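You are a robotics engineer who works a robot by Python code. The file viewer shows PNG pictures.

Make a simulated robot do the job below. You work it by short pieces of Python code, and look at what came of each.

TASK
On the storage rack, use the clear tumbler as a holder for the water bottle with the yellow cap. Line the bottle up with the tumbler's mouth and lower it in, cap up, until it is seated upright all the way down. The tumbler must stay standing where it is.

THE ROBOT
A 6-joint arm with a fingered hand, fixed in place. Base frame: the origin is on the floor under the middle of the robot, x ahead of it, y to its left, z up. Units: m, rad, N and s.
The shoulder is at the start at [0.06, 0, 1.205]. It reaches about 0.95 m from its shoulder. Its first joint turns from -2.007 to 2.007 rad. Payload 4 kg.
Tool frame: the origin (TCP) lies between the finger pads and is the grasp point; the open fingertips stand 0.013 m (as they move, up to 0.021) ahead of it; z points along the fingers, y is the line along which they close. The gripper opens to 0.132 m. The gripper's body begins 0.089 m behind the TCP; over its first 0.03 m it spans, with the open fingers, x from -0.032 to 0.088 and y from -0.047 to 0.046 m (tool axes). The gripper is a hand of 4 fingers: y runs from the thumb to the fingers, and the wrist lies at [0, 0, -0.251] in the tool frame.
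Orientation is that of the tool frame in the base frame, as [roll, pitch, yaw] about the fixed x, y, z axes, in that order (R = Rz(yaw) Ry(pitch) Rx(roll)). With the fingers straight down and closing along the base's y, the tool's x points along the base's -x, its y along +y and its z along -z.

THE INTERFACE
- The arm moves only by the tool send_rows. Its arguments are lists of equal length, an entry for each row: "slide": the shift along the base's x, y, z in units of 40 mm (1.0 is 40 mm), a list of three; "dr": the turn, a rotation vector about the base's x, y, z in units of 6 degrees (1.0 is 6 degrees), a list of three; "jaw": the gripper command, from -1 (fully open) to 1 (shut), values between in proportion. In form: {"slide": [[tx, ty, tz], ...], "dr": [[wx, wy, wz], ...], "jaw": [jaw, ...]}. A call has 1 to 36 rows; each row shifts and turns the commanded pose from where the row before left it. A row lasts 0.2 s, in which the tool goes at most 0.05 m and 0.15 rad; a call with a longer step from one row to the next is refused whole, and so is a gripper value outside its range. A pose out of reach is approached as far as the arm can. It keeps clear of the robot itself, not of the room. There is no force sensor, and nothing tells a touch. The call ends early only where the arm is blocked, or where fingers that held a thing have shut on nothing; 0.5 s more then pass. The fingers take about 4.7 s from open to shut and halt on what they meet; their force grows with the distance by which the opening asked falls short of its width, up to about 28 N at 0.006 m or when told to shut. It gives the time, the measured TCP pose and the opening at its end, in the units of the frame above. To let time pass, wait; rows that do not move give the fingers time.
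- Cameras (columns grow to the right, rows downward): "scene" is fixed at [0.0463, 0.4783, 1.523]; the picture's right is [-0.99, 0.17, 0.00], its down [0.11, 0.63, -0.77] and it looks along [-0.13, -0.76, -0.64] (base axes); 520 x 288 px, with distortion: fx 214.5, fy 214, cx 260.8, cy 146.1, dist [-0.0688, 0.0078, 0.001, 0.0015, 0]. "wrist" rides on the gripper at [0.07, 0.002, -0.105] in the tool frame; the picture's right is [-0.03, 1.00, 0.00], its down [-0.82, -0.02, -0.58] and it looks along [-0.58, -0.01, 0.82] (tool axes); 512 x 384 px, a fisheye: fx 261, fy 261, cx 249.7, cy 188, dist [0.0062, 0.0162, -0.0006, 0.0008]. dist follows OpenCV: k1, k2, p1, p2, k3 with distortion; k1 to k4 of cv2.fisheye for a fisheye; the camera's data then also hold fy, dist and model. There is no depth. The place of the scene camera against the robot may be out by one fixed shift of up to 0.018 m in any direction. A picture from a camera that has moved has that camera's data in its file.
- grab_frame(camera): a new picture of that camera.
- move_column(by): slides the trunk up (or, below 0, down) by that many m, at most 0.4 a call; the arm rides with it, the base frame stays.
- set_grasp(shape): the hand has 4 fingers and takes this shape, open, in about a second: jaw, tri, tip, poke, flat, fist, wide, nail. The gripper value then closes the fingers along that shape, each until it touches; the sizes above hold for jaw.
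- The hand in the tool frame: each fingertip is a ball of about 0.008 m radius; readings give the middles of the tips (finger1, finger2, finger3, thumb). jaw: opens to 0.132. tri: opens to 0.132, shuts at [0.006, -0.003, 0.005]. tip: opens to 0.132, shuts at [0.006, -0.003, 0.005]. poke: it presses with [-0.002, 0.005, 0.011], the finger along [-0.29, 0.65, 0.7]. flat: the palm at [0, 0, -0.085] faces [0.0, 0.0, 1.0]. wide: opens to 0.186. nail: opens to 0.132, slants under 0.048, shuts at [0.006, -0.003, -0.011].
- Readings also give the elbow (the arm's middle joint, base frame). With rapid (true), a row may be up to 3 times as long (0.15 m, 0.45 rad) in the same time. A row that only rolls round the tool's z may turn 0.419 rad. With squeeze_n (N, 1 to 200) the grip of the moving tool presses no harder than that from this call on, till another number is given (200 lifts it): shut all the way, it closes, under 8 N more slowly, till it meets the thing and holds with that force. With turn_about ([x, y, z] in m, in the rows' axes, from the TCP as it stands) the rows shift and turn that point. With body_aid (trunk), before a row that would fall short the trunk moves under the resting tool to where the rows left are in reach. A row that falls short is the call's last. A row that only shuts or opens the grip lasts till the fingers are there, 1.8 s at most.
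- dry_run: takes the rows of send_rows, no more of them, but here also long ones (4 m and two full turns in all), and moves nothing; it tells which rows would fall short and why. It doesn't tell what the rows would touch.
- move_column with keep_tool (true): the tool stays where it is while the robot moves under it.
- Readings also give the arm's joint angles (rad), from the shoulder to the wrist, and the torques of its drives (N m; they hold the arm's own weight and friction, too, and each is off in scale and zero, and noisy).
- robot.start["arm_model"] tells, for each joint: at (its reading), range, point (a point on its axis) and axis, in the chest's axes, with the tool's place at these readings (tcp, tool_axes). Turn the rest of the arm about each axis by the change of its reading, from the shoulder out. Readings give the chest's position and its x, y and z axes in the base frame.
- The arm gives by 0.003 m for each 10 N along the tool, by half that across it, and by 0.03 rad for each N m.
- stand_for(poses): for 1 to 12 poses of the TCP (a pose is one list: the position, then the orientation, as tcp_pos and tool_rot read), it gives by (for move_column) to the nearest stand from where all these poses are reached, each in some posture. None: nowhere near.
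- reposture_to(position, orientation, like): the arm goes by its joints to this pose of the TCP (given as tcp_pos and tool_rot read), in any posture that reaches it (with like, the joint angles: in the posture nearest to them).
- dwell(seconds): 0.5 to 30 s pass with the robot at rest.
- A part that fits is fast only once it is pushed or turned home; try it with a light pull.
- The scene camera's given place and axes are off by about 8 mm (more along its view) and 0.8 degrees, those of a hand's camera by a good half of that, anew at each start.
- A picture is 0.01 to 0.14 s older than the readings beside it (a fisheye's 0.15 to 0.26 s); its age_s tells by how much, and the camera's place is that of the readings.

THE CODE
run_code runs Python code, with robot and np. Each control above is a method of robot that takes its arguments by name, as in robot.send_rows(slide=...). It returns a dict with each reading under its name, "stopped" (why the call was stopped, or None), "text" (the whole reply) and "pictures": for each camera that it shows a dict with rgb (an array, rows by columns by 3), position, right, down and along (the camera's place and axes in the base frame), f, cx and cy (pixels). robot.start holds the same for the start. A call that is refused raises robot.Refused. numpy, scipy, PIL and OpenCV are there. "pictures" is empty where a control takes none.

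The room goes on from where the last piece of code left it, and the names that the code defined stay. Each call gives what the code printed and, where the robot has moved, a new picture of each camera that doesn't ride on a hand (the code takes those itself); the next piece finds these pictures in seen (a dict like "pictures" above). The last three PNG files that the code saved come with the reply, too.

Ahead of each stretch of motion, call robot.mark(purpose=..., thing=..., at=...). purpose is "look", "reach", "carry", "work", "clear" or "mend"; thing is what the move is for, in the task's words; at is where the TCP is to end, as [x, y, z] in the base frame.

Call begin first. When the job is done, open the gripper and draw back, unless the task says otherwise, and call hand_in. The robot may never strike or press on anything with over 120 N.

Request:
begin()

```text
The code runs in /workdir/runs/start0.
clock: 0.0
tcp_pos: [0.3945, -0.1567, 1.2239]
tool_rot: [3.14, 0.001, -3.142]
gripper_width: 0.1321
shape: jaw
fingertips: [[0.0176, 0.0734, 0.0053], [-0.0179, 0.074, 0.0054], [-0.018, -0.0745, 0.0045], [0.0183, -0.0749, 0.005]]
joint angles: [0.438, 0.134, 0.0, 1.936, 0.0, 1.07, -2.009]
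joint torques: [-0.19, -11.62, -0.06, -6.94, -0.01, 0.03, -0.01]
elbow: [0.1423, -0.0384, 1.5849]
trunk travel left (down, up): [-0.912, 0.078]
chest position: [0.0003, 0.0001, 1.2039]
chest axes: [[1.0, 0.0, 0.0], [0.0, 1.0, 0.0], [0.0, 0.0, 1.0]]
at 0 s; pictures: scene
```

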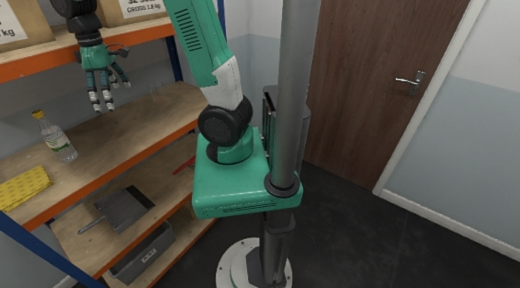

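```python
from PIL import Image
import cv2, json
print({k:v for k,v in robot.start.items() if k not in('pictures',)})
s=robot.grab_frame(camera='scene'); w=robot.grab_frame(camera='wrist')
print(s['text']); print(w['text'])
S0=s['pictures']['scene']; W0=w['pictures']['wrist']
for P in (S0,W0): print({k:v for k,v in P.items() if k!='rgb'})
Image.fromarray(S0['rgb']).resize((1560,864),Image.LANCZOS).save('s0.png')
Image.fromarray(W0['rgb']).resize((1280,960),Image.LANCZOS).save('w0.png')
Image.fromarray(S0['rgb'][40:200,0:240]).resize((1440,960),Image.BICUBIC).save('s0c.png')
```

```text
{'stopped': None, 'text': 'clock: 0.0\ntcp_pos: [0.3945, -0.1567, 1.2239]\ntool_rot: [3.14, 0.001, -3.142]\ngripper_width: 0.1321\nshape: jaw\nfingertips: [[0.0176, 0.0734, 0.0053], [-0.0179, 0.074, 0.0054], [-0.018, -0.0745, 0.0045], [0.0183, -0.0749, 0.005]]\njoint angles: [0.438, 0.134, 0.0, 1.936, 0.0, 1.07, -2.009]\njoint torques: [-0.19, -11.62, -0.06, -6.94, -0.01, 0.03, -0.01]\nelbow: [0.1423, -0.0384, 1.5849]\ntrunk travel left (down, up): [-0.912, 0.078]\nchest position: [0.0003, 0.0001, 1.2039]\nchest axes: [[1.0, 0.0, 0.0], [0.0, 1.0, 0.0], [0.0, 0.0, 1.0]]', 'clock': 0.0, 'tcp_pos': [0.3945, -0.1567, 1.2239], 'tool_rot': [3.14, 0.001, -3.142], 'gripper_width': 0.1321, 'shape': 'jaw', 'fingertips': [[0.0176, 0.0734, 0.0053], [-0.0179, 0.074, 0.0054], [-0.018, -0.0745, 0.0045], [0.0183, -0.0749, 0.005]], 'joint angles': [0.438, 0.134, 0.0, 1.936, 0.0, 1.07, -2.009], 'joint torques': [-0.19, -11.62, -0.06, -6.94, -0.01, 0.03, -0.01], 'elbow': [0.1423, -0.0384, 1.5849], 'trunk travel left (down, up)': [-0.912, 0.078], 'chest position': [0.0003, 0.0001, 1.2039], 'chest axes': [[1.0, 0.0, 0.0], [0.0, 1.0, 0.0], [0.0, 0.0, 1.0]], 'arm_model': {'at': [0.43808, 0.13491, 0.0, 1.93627,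 0.0, 1.07058, -2.00905], 'range': [[-1.95477, 1.95477], [-0.31416, 2.70526], [0.0, 0.0], [0.03491, 2.56563], [-2.86234, 2.86234], [-2.00713, 2.00713], [-3.00197, 3.00197]], 'point': [[0.06, 0.0, -0.1], [0.06, 0.0, 0.0], [0.0742, -0.0067, 0.1159], [0.1409, -0.0379, 0.3813], [0.2334, -0.0812, 0.3679], [0.3956, -0.1572, 0.27], [0.3956, -0.1572, 0.2]], 'axis': [[0.0, 0.0, -1.0], [0.4242, 0.9056, 0.0], [0.0, 0.0, 0.0], [0.4242, 0.9056, 0.0], [0.7946, -0.3722, -0.4797], [0.4242, 0.9056, 0.0], [0.0, 0.0, -1.0]], 'slides': [False, False, False, False, False, False, False], 'tcp': [0.3956, -0.1572, 0.0187], 'tool_axes': [[-1.0, -0.0002, 0.0], [-0.0002, 1.0, 0.0], [0.0, 0.0, -1.0]]}}
taken
taken
{'position': array([0.0463, 0.4783, 1.523 ]), 'right': array([-0.9855,  0.1697,  0.    ]), 'down': array([ 0.1078,  0.6263, -0.7721]), 'along': array([-0.131 , -0.7609, -0.6355]), 'f': 214.5, 'cx': 260.8, 'cy': 146.1, 'fy': 214.0, 'dist': array([-0.0688,  0.0078,  0.001 ,  0.0015,  0.    ]), 'model': 'radial', 'age_s': 0.045}
{'position': array([ 0.3249, -0.1558,  1.3298]), 'right': array([ 2.430e-02,  9.997e-01, -5.000e-04]), 'down': array([ 0.816 , -0.0196,  0.5777]), 'along': array([ 0.5775, -0.0144, -0.8162]), 'f': 261.0, 'cx': 249.7, 'cy': 188.0, 'fy': 261.0, 'dist': array([ 0.0062,  0.0162, -0.0006,  0.0008]), 'model': 'fisheye', 'age_s': 0.208}
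at 0 s; pictures: s0.png, w0.png, s0c.png
```

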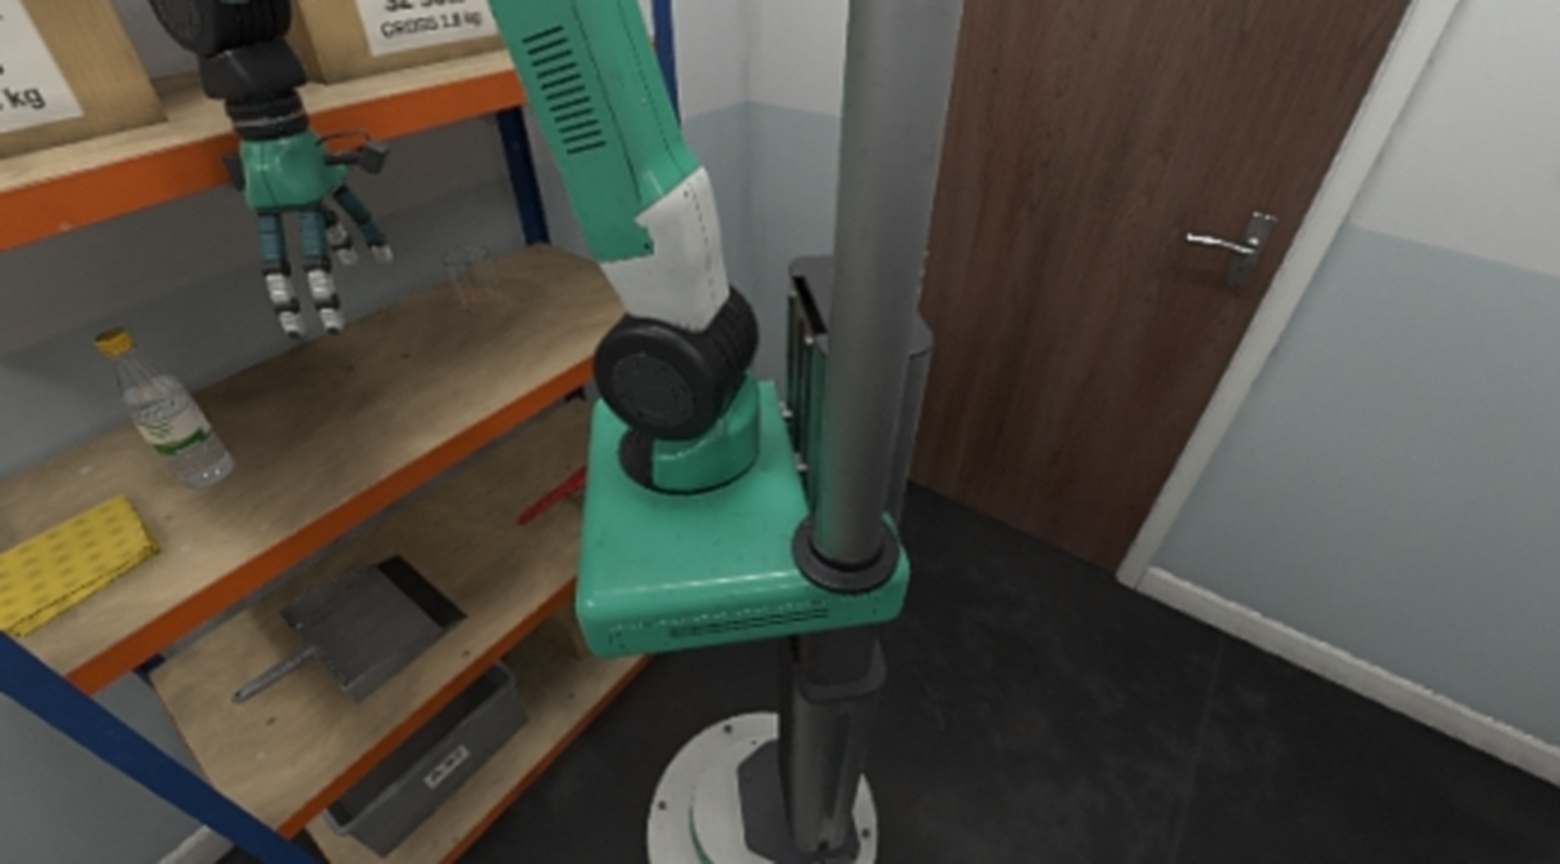

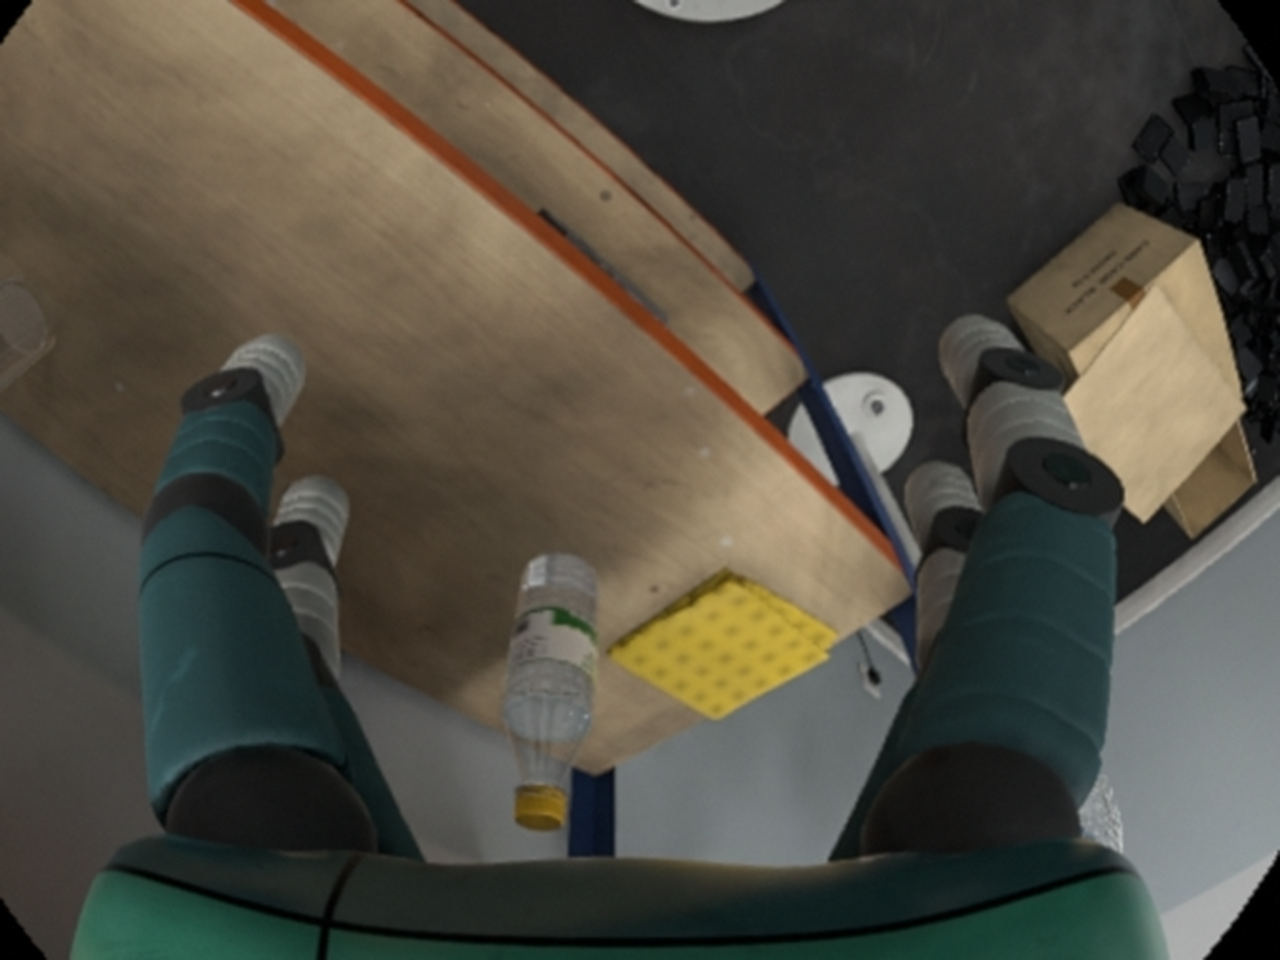

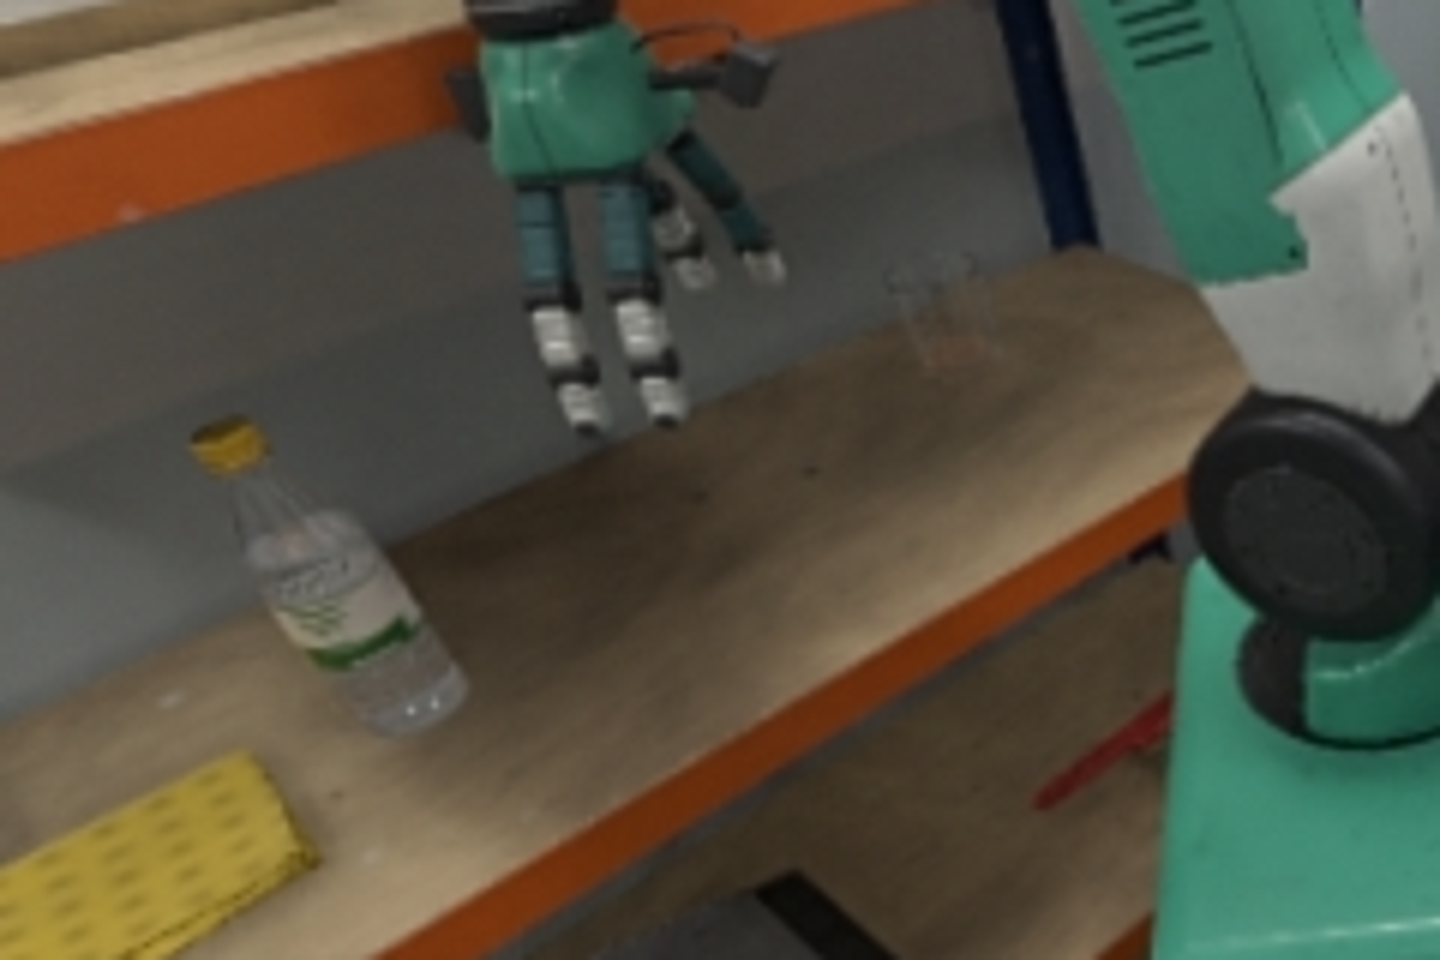

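```python
from scipy.spatial.transform import Rotation as Rot
from scipy.optimize import least_squares
np.set_printoptions(precision=4,suppress=True)
def KD(P): return np.array([[P['f'],0,P['cx']],[0,P['fy'],P['cy']],[0,0,1.]]),np.array(P['dist'],float)
def RC(P): return np.stack([P['right'],P['down'],P['along']],1)
def ray(P,uv):
    K,D=KD(P); p=np.array(uv,float).reshape(-1,1,2)
    n=(cv2.fisheye.undistortPoints(p,K,D) if P['model']=='fisheye' else cv2.undistortPointsIter(p,K,D,None,None,(3,100,1e-9))).reshape(-1,2)
    d=np.c_[n,np.ones(len(n))]@RC(P).T; d/=np.linalg.norm(d,axis=1)[:,None]
    return d[0] if np.ndim(uv)==1 else d
def proj(P,X):
    K,D=KD(P); Xc=(np.array(X,float).reshape(-1,3)-P['position'])@RC(P)
    if P['model']=='fisheye':
        r=np.hypot(Xc[:,0],Xc[:,1]); th=np.arctan2(r,Xc[:,2]); td=th*(1+D[0]*th**2+D[1]*th**4+D[2]*th**6+D[3]*th**8)
        uv=np.c_[K[0,0]*td*Xc[:,0]/r+K[0,2],K[1,1]*td*Xc[:,1]/r+K[1,2]]
    else: uv=cv2.projectPoints(Xc.reshape(-1,1,3),np.zeros(3),np.zeros(3),K,D)[0].reshape(-1,2)
    return uv[0] if np.ndim(X)==1 else uv
def tri(obs):
    A=np.zeros((3,3));b=np.zeros(3)
    for P,uv in obs:
        d=ray(P,uv);M=np.eye(3)-np.outer(d,d);A+=M;b+=M@P['position']
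    X=np.linalg.solve(A,b); return X,[np.round(proj(P,X)-uv,1) for P,uv in obs]
def onz(P,uv,z):
    d=ray(P,uv); return P['position']+d*(z-P['position'][2])/d[2]
def crop(P,x0,y0,x1,y1,k,name,gain=1.0,pts=None,grid=10,stretch=False):
    a=P['rgb'][y0:y1,x0:x1].astype(float)
    if stretch:
        lo,hi=np.percentile(a,[0.5,99.7]); a=(a-lo)/(hi-lo)*255
    a=np.clip(a*gain,0,255).astype(np.uint8)
    im=cv2.resize(a,None,fx=k,fy=k,interpolation=cv2.INTER_CUBIC)
    if grid:
        for x in range((x0//grid+1)*grid,x1,grid):
            X=int((x-x0+.5)*k); cv2.line(im,(X,0),(X,8),(255,255,0),1); cv2.putText(im,str(x),(X-12,20),0,0.4,(255,255,0),1)
        for y in range((y0//grid+1)*grid,y1,grid):
            Y=int((y-y0+.5)*k); cv2.line(im,(0,Y),(8,Y),(255,255,0),1); cv2.putText(im,str(y),(10,Y+4),0,0.4,(255,255,0),1)
    if pts is not None:
        for u,v in pts: cv2.circle(im,(int((u-x0+.5)*k),int((v-y0+.5)*k)),1,(255,0,0),-1)
    Image.fromarray(im).save(name)
sc=lambda x,y:((x+.5)/6-.5,(y+.5)/6-.5+40)
s3=lambda x,y:((x+.5)/3-.5,(y+.5)/3-.5)
w25=lambda x,y:((x+.5)/2.5-.5,(y+.5)/2.5-.5)
print('cap',tri([(S0,sc(230,444)),(W0,w25(540,808))]))
print('cloth corner',tri([(S0,sc(245,752)),(W0,w25(610,655))]))
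print('cloth corner2',tri([(S0,sc(320,860)),(W0,w25(727,570))]))
print('knot',tri([(S0,sc(337,794)),(W0,w25(654,589))]))
print('white spot',tri([(S0,sc(372,856)),(W0,w25(727,541))]))
print('white spot2',tri([(S0,sc(530,817)),(W0,w25(704,452))]))
print('bottle base',tri([(S0,sc(415,695)),(W0,w25(561,580))]))
print('tumbler base',tri([(S0,sc(958,355)),(W0,w25(15,320))]))
Sav=[robot.grab_frame(camera='scene')['pictures']['scene']['rgb'].astype(float) for i in range(8)]
print(np.std(Sav,0).mean())
S0a=dict(S0); S0a['rgb']=np.mean(Sav,0)
crop(S0a,135,70,185,115,20,'a.png',stretch=True,grid=5)
crop(W0,0,90,70,180,10,'b.png',stretch=True)
crop(S0a,20,100,100,175,12,'c.png',stretch=True)
```

```text
cap (array([ 0.6732, -0.2123,  1.1804]), [array([3.4, 2.8]), array([-0.6,  8.6])])
cloth corner (array([ 0.7603, -0.1782,  0.9947]), [array([2.8, 1.1]), array([0.4, 4.5])])
cloth corner2 (array([ 0.6707, -0.0869,  0.9848]), [array([2.4, 0.6]), array([0.6, 3.8])])
knot (array([ 0.689 , -0.1417,  0.9855]), [array([2.5, 0.7]), array([0.5, 4. ])])
white spot (array([ 0.6431, -0.0887,  0.9823]), [array([2.3, 0.5]), array([0.6, 3.7])])
white spot2 (array([ 0.5627, -0.1096,  0.9817]), [array([1.4, 0.2]), array([0.6, 2.6])])
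bottle base (array([ 0.6633, -0.209 ,  1.0022]), [array([2.8, 0.8]), array([0.8, 5.1])])
tumbler base (array([ 0.4007, -0.5764,  1.0236]), [array([-1.7,  1.2]), array([-4.6, -3.2])])
0.6911101565462129
at 0 s; pictures: a.png, b.png, c.png
```

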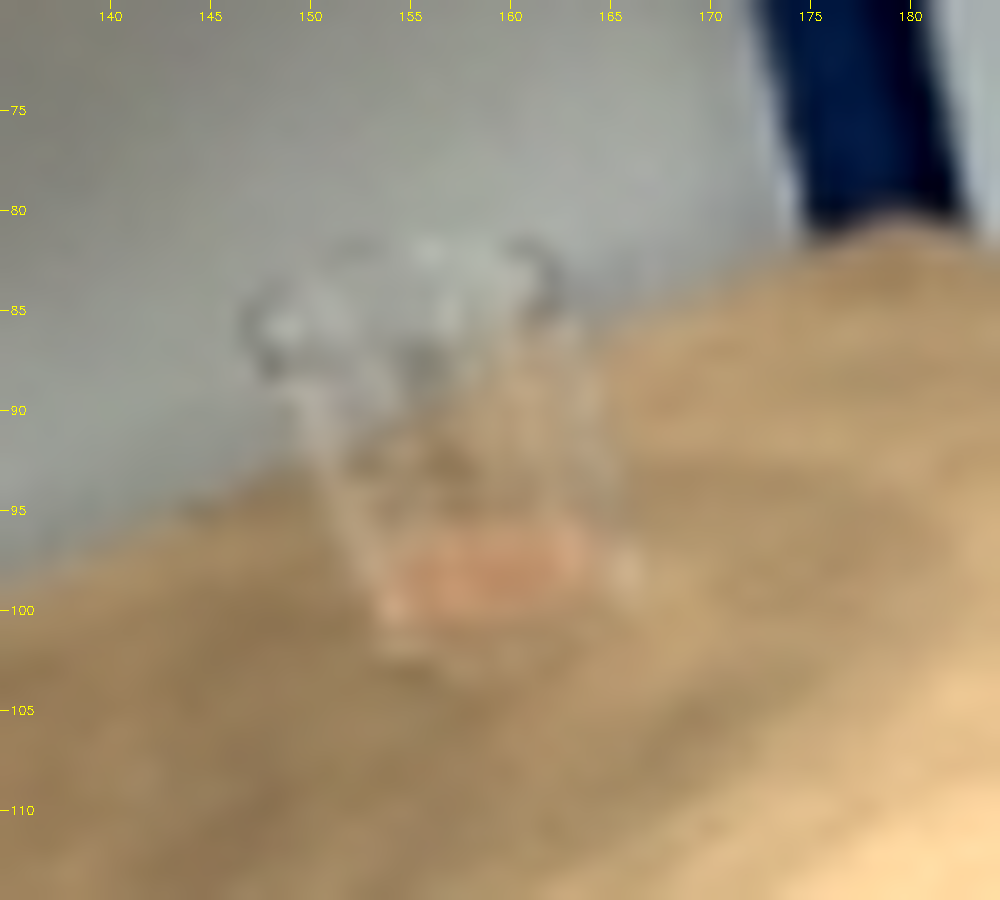

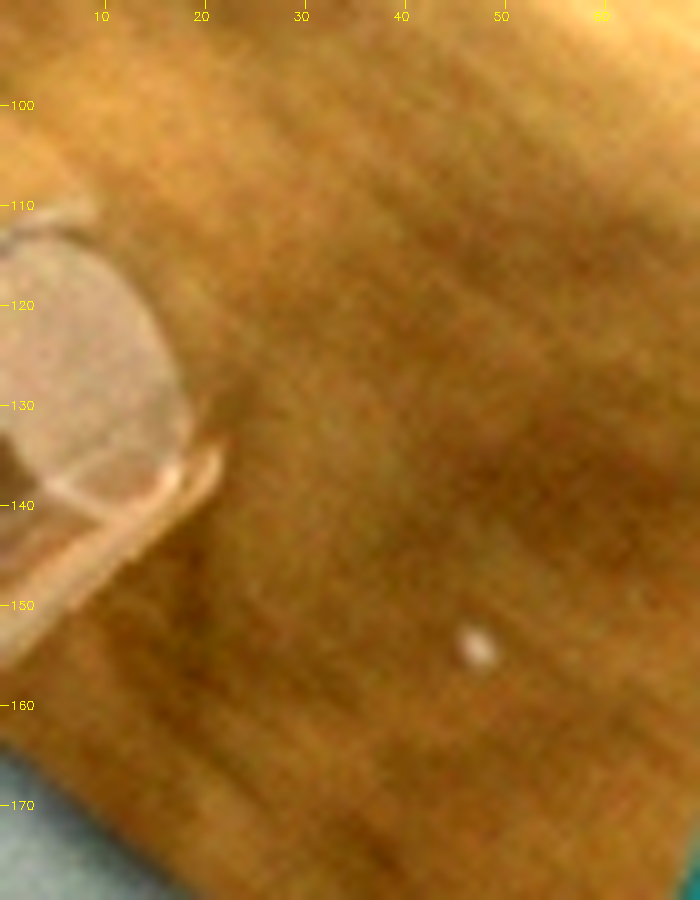

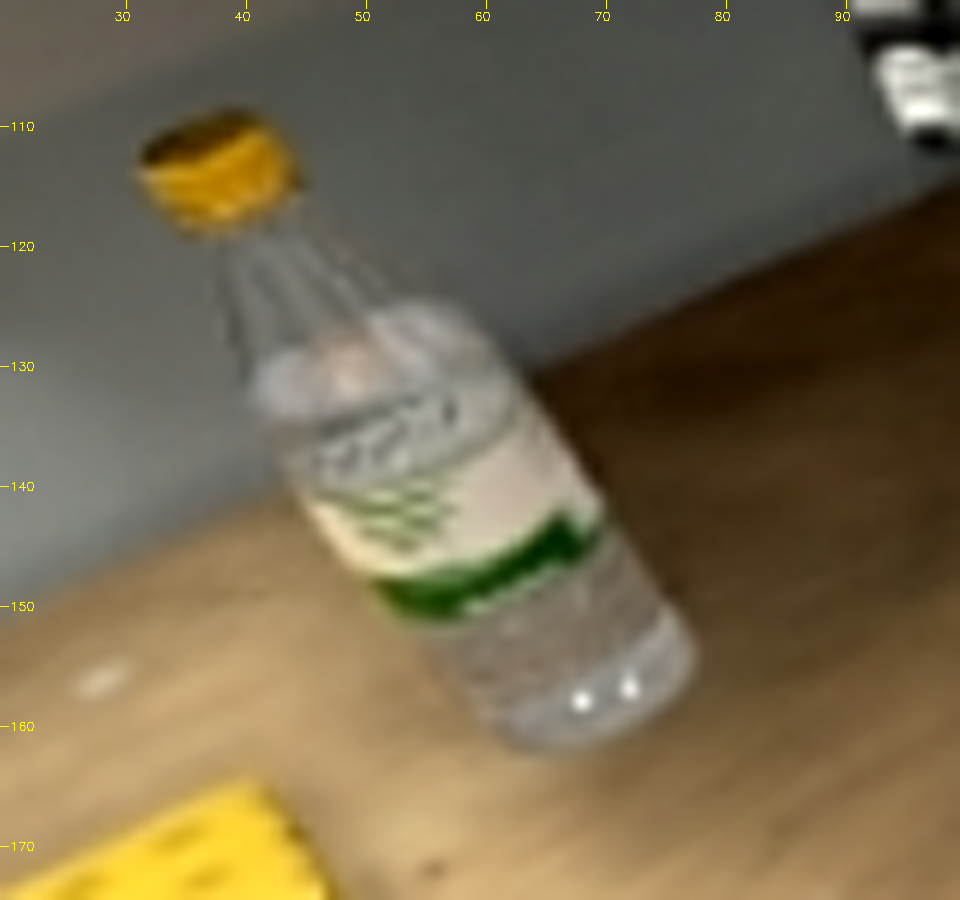

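```python
def Rof(r): return Rot.from_euler('xyz',r['tool_rot']).as_matrix()
st=robot.start
R0=Rof(st);p0=np.array(st['tcp_pos'])
tips=np.array(st['fingertips'])@R0.T+p0
print(tips,proj(S0,tips),proj(W0,tips))
Wav=[robot.grab_frame(camera='wrist')['pictures']['wrist']['rgb'].astype(float) for i in range(6)]
W0a=dict(W0); W0a['rgb']=np.mean(Wav,0)
crop(S0a,70,30,150,120,11,'a.png',stretch=True,pts=proj(S0,tips))
def sph(P,c,r,n=24):
    d=c-P['position'];d/=np.linalg.norm(d);a=np.cross(d,[0.3,0.2,1]);a/=np.linalg.norm(a);b=np.cross(d,a)
    t=np.linspace(0,2*np.pi,n,endpoint=False)
    return proj(P,c+r*(np.outer(np.cos(t),a)+np.outer(np.sin(t),b)))
crop(W0a,60,110,460,240,4,'b.png',stretch=True,pts=np.vstack([sph(W0,t,0.008) for t in tips]),grid=20)
crop(W0a,180,140,370,350,6,'c.png',stretch=True)
```

```text
[[ 0.3769 -0.0833  1.2187]
 [ 0.4124 -0.0827  1.2186]
 [ 0.4125 -0.2312  1.2193]
 [ 0.3762 -0.2316  1.2188]] [[110.475  117.2934]
 [ 97.6603 118.7638]
 [116.0437  95.0223]
 [127.164   94.0351]] [[393.1409 143.0256]
 [378.5208 197.8873]
 [125.2256 203.4793]
 [106.5699 147.9773]]
at 0 s; pictures: a.png, b.png, c.png
```

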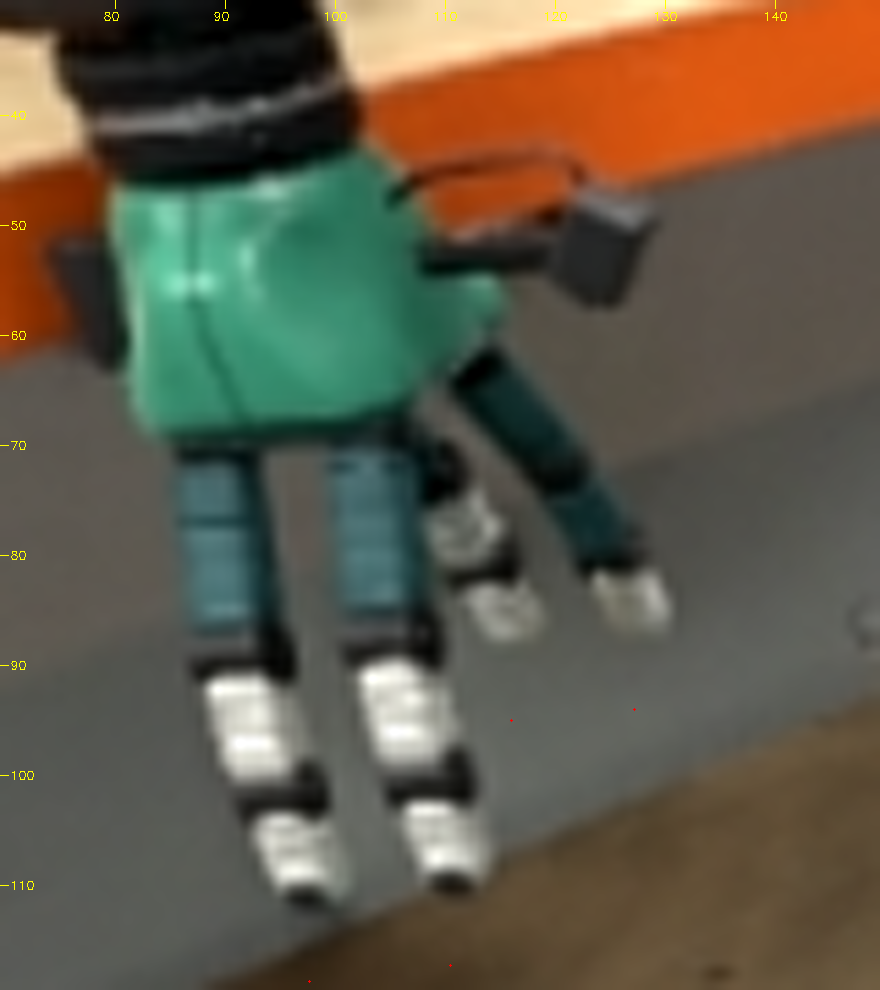

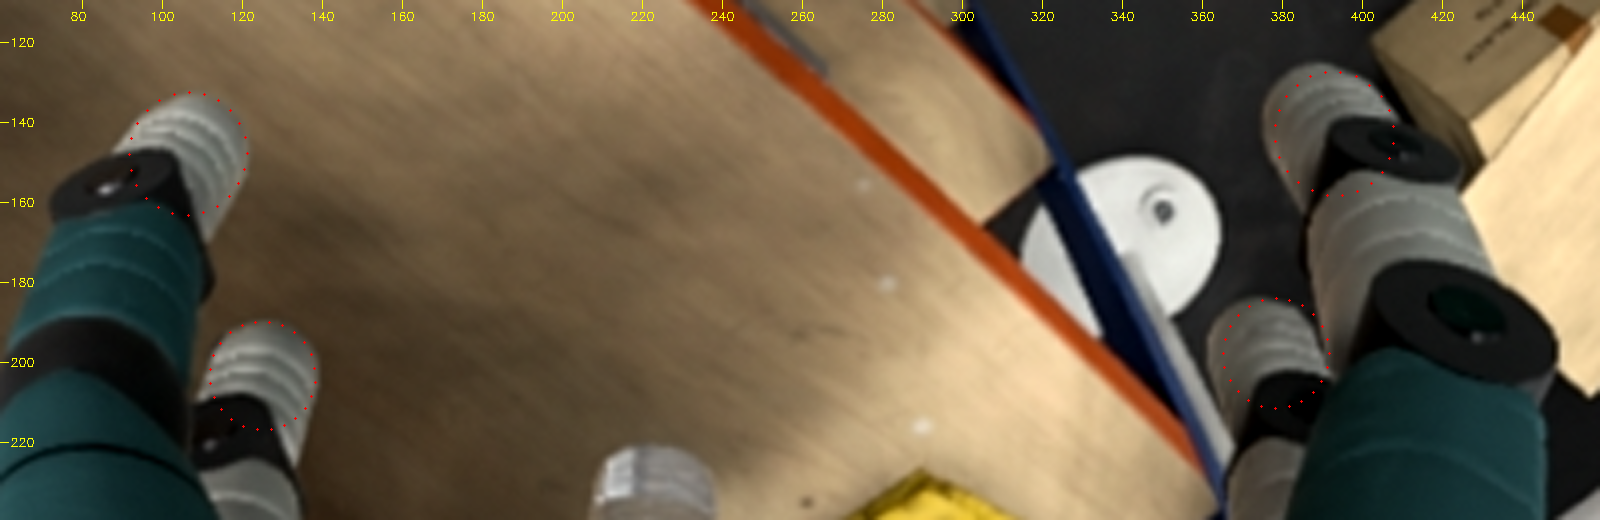

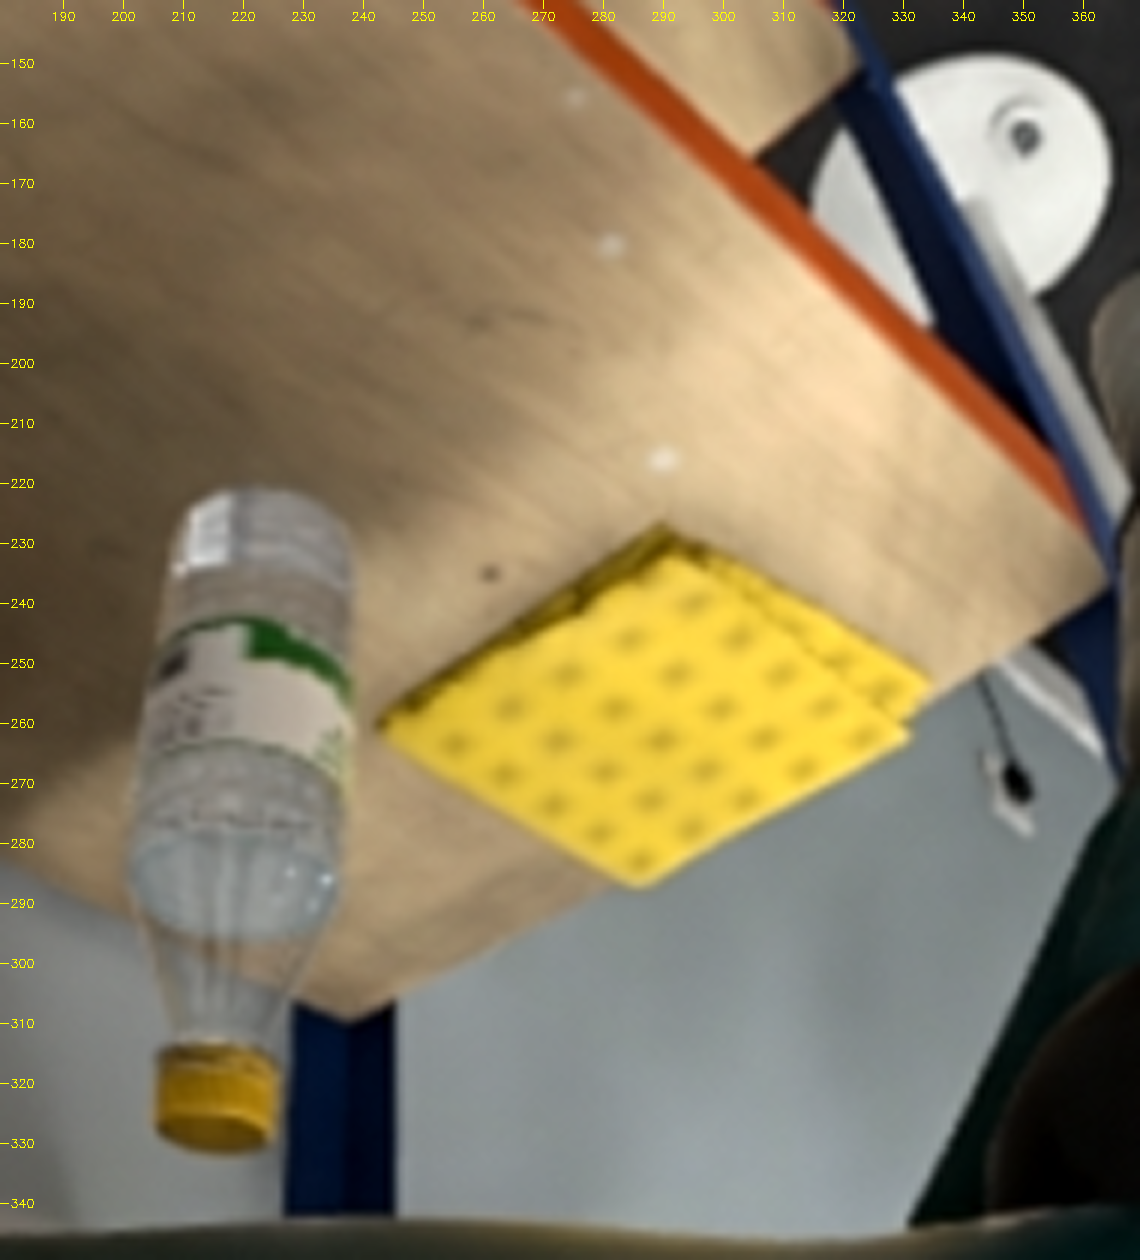

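```python
crop(S0a,0,0,260,150,6,'a.png',stretch=True)
crop(S0a,0,120,310,288,5,'b.png',gain=1.6)
crop(W0a,0,0,400,384,3,'c.png',gain=1.4,grid=20)
```

```text
at 0 s; pictures: a.png, b.png, c.png
```

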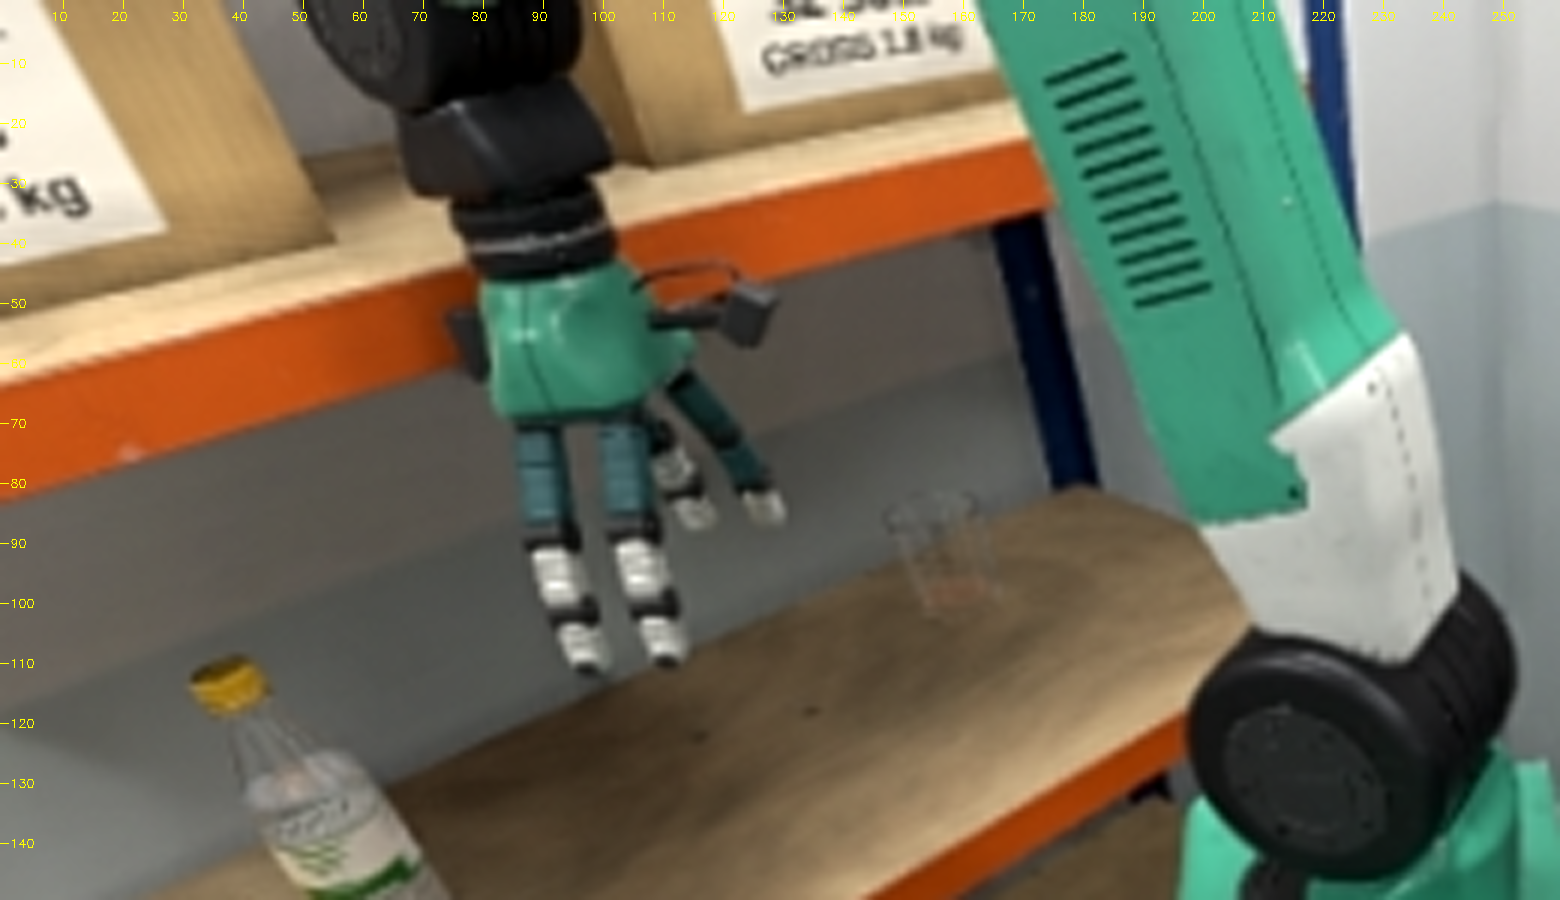

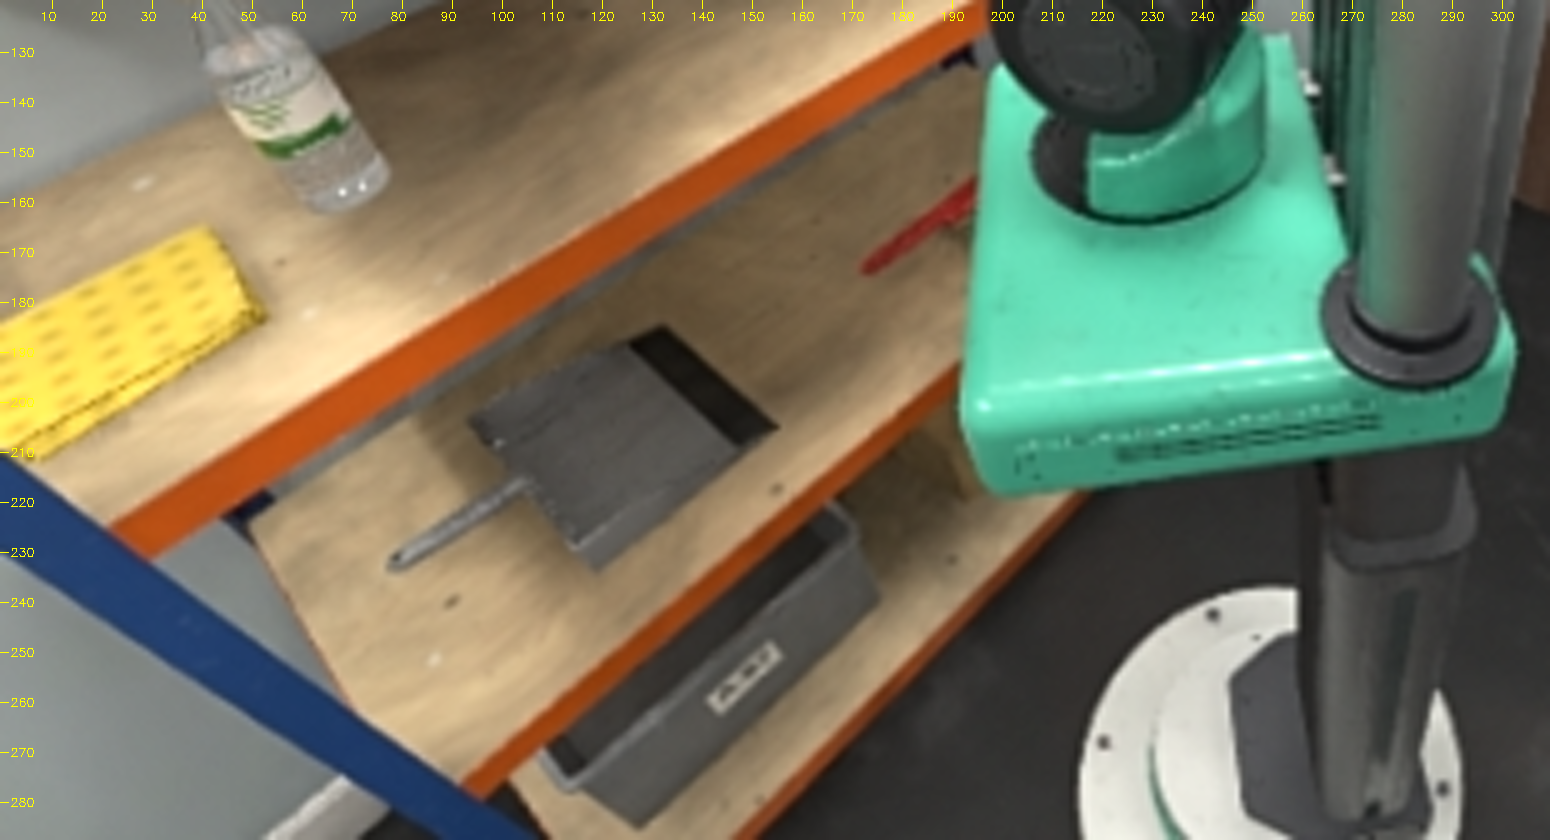

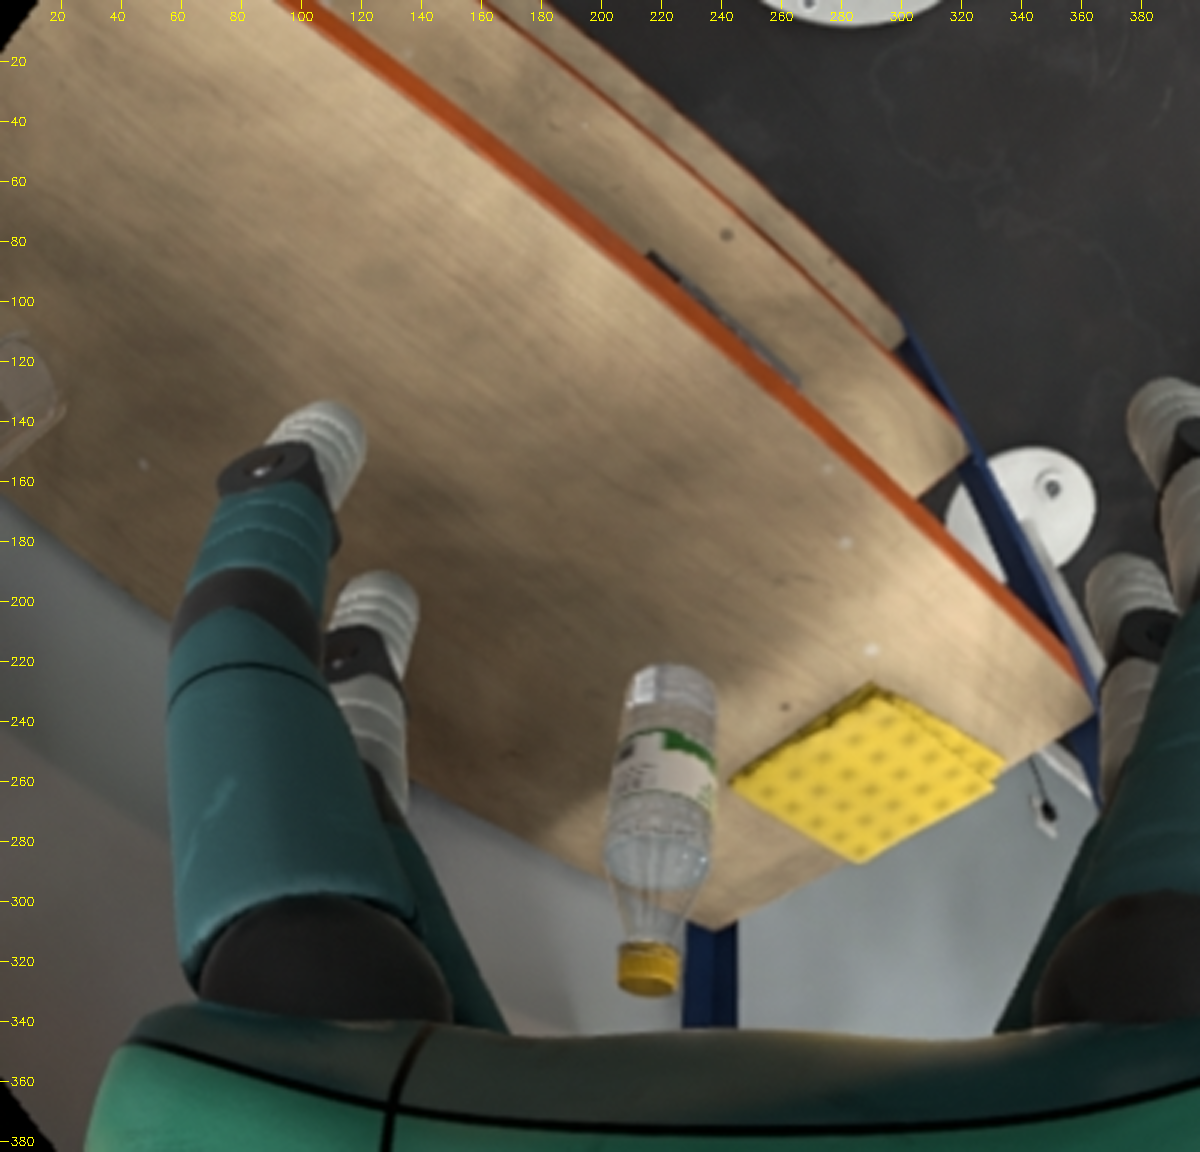

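```python
from scipy.ndimage import map_coordinates, gaussian_filter
def edge(P,pts,half=3):
    # refine polyline points across the local direction
    im=P['rgb'].astype(float); pts=np.array(pts,float); out=[]
    for i,p in enumerate(pts):
        t=pts[min(i+1,len(pts)-1)]-pts[max(i-1,0)]; t/=np.linalg.norm(t); n=np.array([-t[1],t[0]])
        ss=np.arange(-half,half+.01,.1); prof=0
        for a in np.linspace(-2,2,5):
            q=p+a*t+ss[:,None]*n
            prof=prof+np.stack([map_coordinates(im[...,c],[q[:,1],q[:,0]],order=3,mode='nearest') for c in range(3)],1)
        g=np.linalg.norm(np.gradient(prof,axis=0),axis=1); out.append(p+ss[np.argmax(g)]*n)
    return np.array(out)
A6=lambda L:[((x+.5)/6-.5,(y+.5)/6-.5) for x,y in L]
B5=lambda L:[((x+.5)/5-.5,(y+.5)/5-.5+120) for x,y in L]
C3=lambda L:[((x+.5)/3-.5,(y+.5)/3-.5) for x,y in L]
sF=edge(S0a,B5([(130,511),(300,408),(500,284),(700,160),(900,42)]),2)
sFb=edge(S0a,B5([(180,540),(330,446),(520,322),(700,203),(900,78)]),2)
sB=edge(S0a,A6([(200,877),(430,768),(540,716),(760,618),(850,578),(1020,505)]),2)
sU=edge(S0a,A6([(30,375),(200,331),(400,279),(700,207),(850,175),(1000,144)]),2)
sUb=edge(S0a,A6([(30,493),(200,441),(400,381),(820,263),(900,243),(970,226)]),2)
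wF=edge(W0a,C3([(300,18),(450,127),(600,247),(800,420),(950,560),(1050,656)]),2.5)
wB=edge(W0a,C3([(20,512),(80,560),(150,609),(450,800),(520,836),(590,870)]),3)
wE=edge(W0a,C3([(750,913),(800,887),(1015,759),(1060,733)]),3)
sL2=edge(S0a,B5([(480,768),(600,665),(750,538),(900,410)]),2)
wL2=edge(W0a,C3([(520,28),(620,110),(750,222),(850,315)]),1.5)
sPost=edge(S0a,B5([(30,482),(200,598),(300,667),(420,750)]),2)
sPost2=edge(S0a,B5([(30,572),(150,652),(300,749)]),2)
sPostB=edge(S0a,A6([(1005,270),(1025,360),(1045,460)]),2)
sDoor=edge(S0a,[s3(*p) for p in [(1390,40),(1300,220),(1200,415),(1130,550)]],2.5)
sCol=edge(S0a,[s3(*p) for p in [(960,40),(945,150),(928,270)]],2.5)
wPost=edge(W0a,C3([(737,935),(737,970),(737,1015)]),2)
wPostF=edge(W0a,C3([(918,340),(945,388),(970,435)]),2)
shared=[(B5([(281,261)])[0],(261.0,235.0),1),(B5([(309,313)])[0],(290,216),1),(B5([(440,279)])[0],(281.3,180.2),1),
        (B5([(776,489)])[0],C3([(727,235)])[0],0),((37.6,113.7),(215.5,322.6),0),(B5([(267,319)])[0],(289.8,226.3),1),(B5([(779,427)])[0],C3([(650,251)])[0],0)]
stips=np.array([(110.3,107.0),(97.2,108.3),(115.7,85.2),(127.3,84.4)])
wtips=np.array([(390.3,140.6),(375.3,197.6),(125.4,203.4),(106.8,148.0)])
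def corrS(P,x):
    Q=dict(P);R=Rot.from_rotvec(x[3:6]).as_matrix()@RC(P);Q['position']=P['position']+x[:3];Q['right'],Q['down'],Q['along']=R.T;return Q
def corrW(P,x):
    Q=dict(P);R=RC(P)@Rot.from_rotvec(x[3:6]).as_matrix();Q['position']=P['position']+RC(P)@x[:3];Q['right'],Q['down'],Q['along']=R.T;return Q
def lres(P,uv,X,d):
    n=np.cross(X-P['position'],d);n/=np.linalg.norm(n);return ray(P,uv)@n*P['f']
def dres(P,uv,d):
    r=ray(P,uv);n=np.cross(r.mean(0),d);n/=np.linalg.norm(n);return r@n*P['f']
Z=np.array([0,0,1.])
def res0(x):
    S=corrS(S0,x[:6]);W=corrW(W0,x[6:12]);zs,a,dF,dB,z2=x[12:17]
    n=np.array([np.cos(a),np.sin(a),0]);t=np.cross(Z,n)
    r=[x[:3]/0.013,x[3:6]/0.01,x[6:9]/0.003,x[9:12]/0.006]
    r+=[(proj(S,tips)-stips).ravel()/0.7,(proj(W,tips)-wtips).ravel()/1.2]
    for P,uv,d,z in((S,sF,dF,zs),(W,wF,dF,zs),(S,sB,dB,zs),(W,wB,dB,zs),(S,sL2,dF,z2),(W,wL2,dF,z2)): r.append(lres(P,uv,n*d+Z*z,t)/0.7)
    for P,uv,d in((S,sU,t),(S,sUb,t),(S,sFb,t),(W,wE,n),(S,sPost,Z),(S,sPost2,Z),(S,sPostB,Z),(S,sDoor,Z),(S,sCol,Z),(W,wPost,Z),(W,wPostF,Z)): r.append(dres(P,uv,d)/0.4)
    for a_,b_,on in shared:
        X,_=tri([(S,a_),(W,b_)]); r+=[(proj(S,X)-a_)/.6,(proj(W,X)-b_)/.6]
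        if on:r.append([(X[2]-zs)/0.002])
    return np.concatenate(r)
o=least_squares(res0,np.r_[np.zeros(12),0.98,-0.9,0.4,0.8,0.6],loss='soft_l1',x_scale=0.01)
x0=o.x;print(x0,o.cost,np.sqrt(np.diag(np.linalg.inv(o.jac.T@o.jac))));print(np.round(o.fun,1))
S=corrS(S0a,x0[:6]);W=corrW(W0a,x0[6:12]);zs,a,dF,dB,z2=x0[12:17]
nR=np.array([np.cos(a),np.sin(a),0]);tR=np.cross(Z,nR)
for a_,b_,on in shared: print(tri([(S,a_),(W,b_)]))
def onplane(P,uv,n,d):
    r=ray(P,uv);return P['position']+r*(d-P['position']@n)/(r@n)
for d in (dF,dF+.05,dF+0.1,dF+0.15,dF+.2): print(d,onplane(S,sU[2],nR,d),onplane(S,sUb[2],nR,d),onplane(S,sFb[2],nR,d))
print('tumbler',onz(S,(159.8,100),zs),onz(W,(9,125),zs))
print('hand n',p0@nR,tips@nR)
```

```text
[-0.003   0.0106 -0.0108  0.0168  0.0045  0.0104  0.0011 -0.0005 -0.0015
 -0.006  -0.0012  0.0029  0.9423 -0.7839  0.4523  0.9017  0.5131] 18.07007773362784 [0.0069 0.0085 0.0052 0.003  0.0029 0.0063 0.0008 0.0006 0.0007 0.003
 0.004  0.0039 0.0051 0.005  0.0022 0.0085 0.0124]
[-0.2  0.8 -0.8  1.7  0.5  1.   0.4 -0.2 -0.5 -1.  -0.2  0.5  0.   0.1
  0.5  0.1  0.7  0.6 -0.   0.5  0.   1.5  0.7 -0.6 -0.2 -0.3 -0.3  0.3
 -0.6 -0.5 -0.8 -0.4 -0.5  0.2  0.3  0.4 -0.6  0.2  0.2 -1.6 -0.3 -0.1
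 -0.1 -0.2  0.   4.3 -0.8  0.1  0.9 -0.3 -0.5 -0.2  0.   0.2  0.1  0.
  0.2  0.4 -2.3 -0.4  0.1  0.3 -0.1 -0.   0.1  0.3 -0.1  0.  -0.2 -0.1
  0.1  0.1  0.3 -0.1 -0.3  0.1  2.2  1.  -1.4 -1.8  0.2  0.1 -0.1 -0.2
  0.1 -0.  -0.1  0.2 -0.1 -0.1  0.7  0.4 -0.3 -0.9 -0.3 -0.1  0.4  0.3
  0.  -0.3  0.4 -0.1 -0.2 -0.1 -0.1 -0.  -0.2  0.5 -0.1 -0.   0.  -0.1
  0.3  0.1 -0.   0.1  0.1  0.2  0.2 -0.1  0.1  0.3 -0.1 -0.1  0.  -0.3
  0.1  0.   0.   0.2  0.2  0.1 -0.   0.1  0.1]
(array([ 0.7245, -0.1416,  0.9432]), [array([-0.1, -0. ]), array([-0. , -0.1])])
(array([ 0.6727, -0.0833,  0.9429]), [array([-0.1, -0. ]), array([ 0. , -0.1])])
(array([ 0.5863, -0.1048,  0.9426]), [array([ 0., -0.]), array([0. , 0.1])])
(array([ 0.4897, -0.1826,  0.5151]), [array([ 0.1, -0. ]), array([0.1, 0.2])])
(array([ 0.7094, -0.2188,  1.1519]), [array([-0.1, -0.1]), array([ 0. , -0.2])])
(array([ 0.7022, -0.0815,  0.9427]), [array([0.1, 0. ]), array([0. , 0.1])])
(array([ 0.5036, -0.2641,  0.5119]), [array([ 0., -0.]), array([0. , 0.1])])
0.4522707861637492 [ 0.4689 -0.1703  1.3687] [ 0.4823 -0.1568  1.3281] [ 0.5439 -0.095   0.8995]
0.5022707861637492 [ 0.4966 -0.2133  1.3593] [ 0.511  -0.1989  1.3161] [ 0.5766 -0.1331  0.8596]
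0.5522707861637492 [ 0.5244 -0.2562  1.3499] [ 0.5396 -0.241   1.304 ] [ 0.6092 -0.1711  0.8196]
0.6022707861637492 [ 0.5521 -0.2992  1.3406] [ 0.5682 -0.2831  1.292 ] [ 0.6419 -0.2092  0.7797]
0.6522707861637492 [ 0.5799 -0.3422  1.3312] [ 0.5969 -0.3252  1.28  ] [ 0.6745 -0.2473  0.7397]
tumbler [ 0.4295 -0.6539  0.9423] [ 0.4259 -0.6615  0.9423]
hand n 0.39000514850601803 [0.3257 0.3505 0.4553 0.4299]
at 0 s; pictures: none, as the robot has not moved
```

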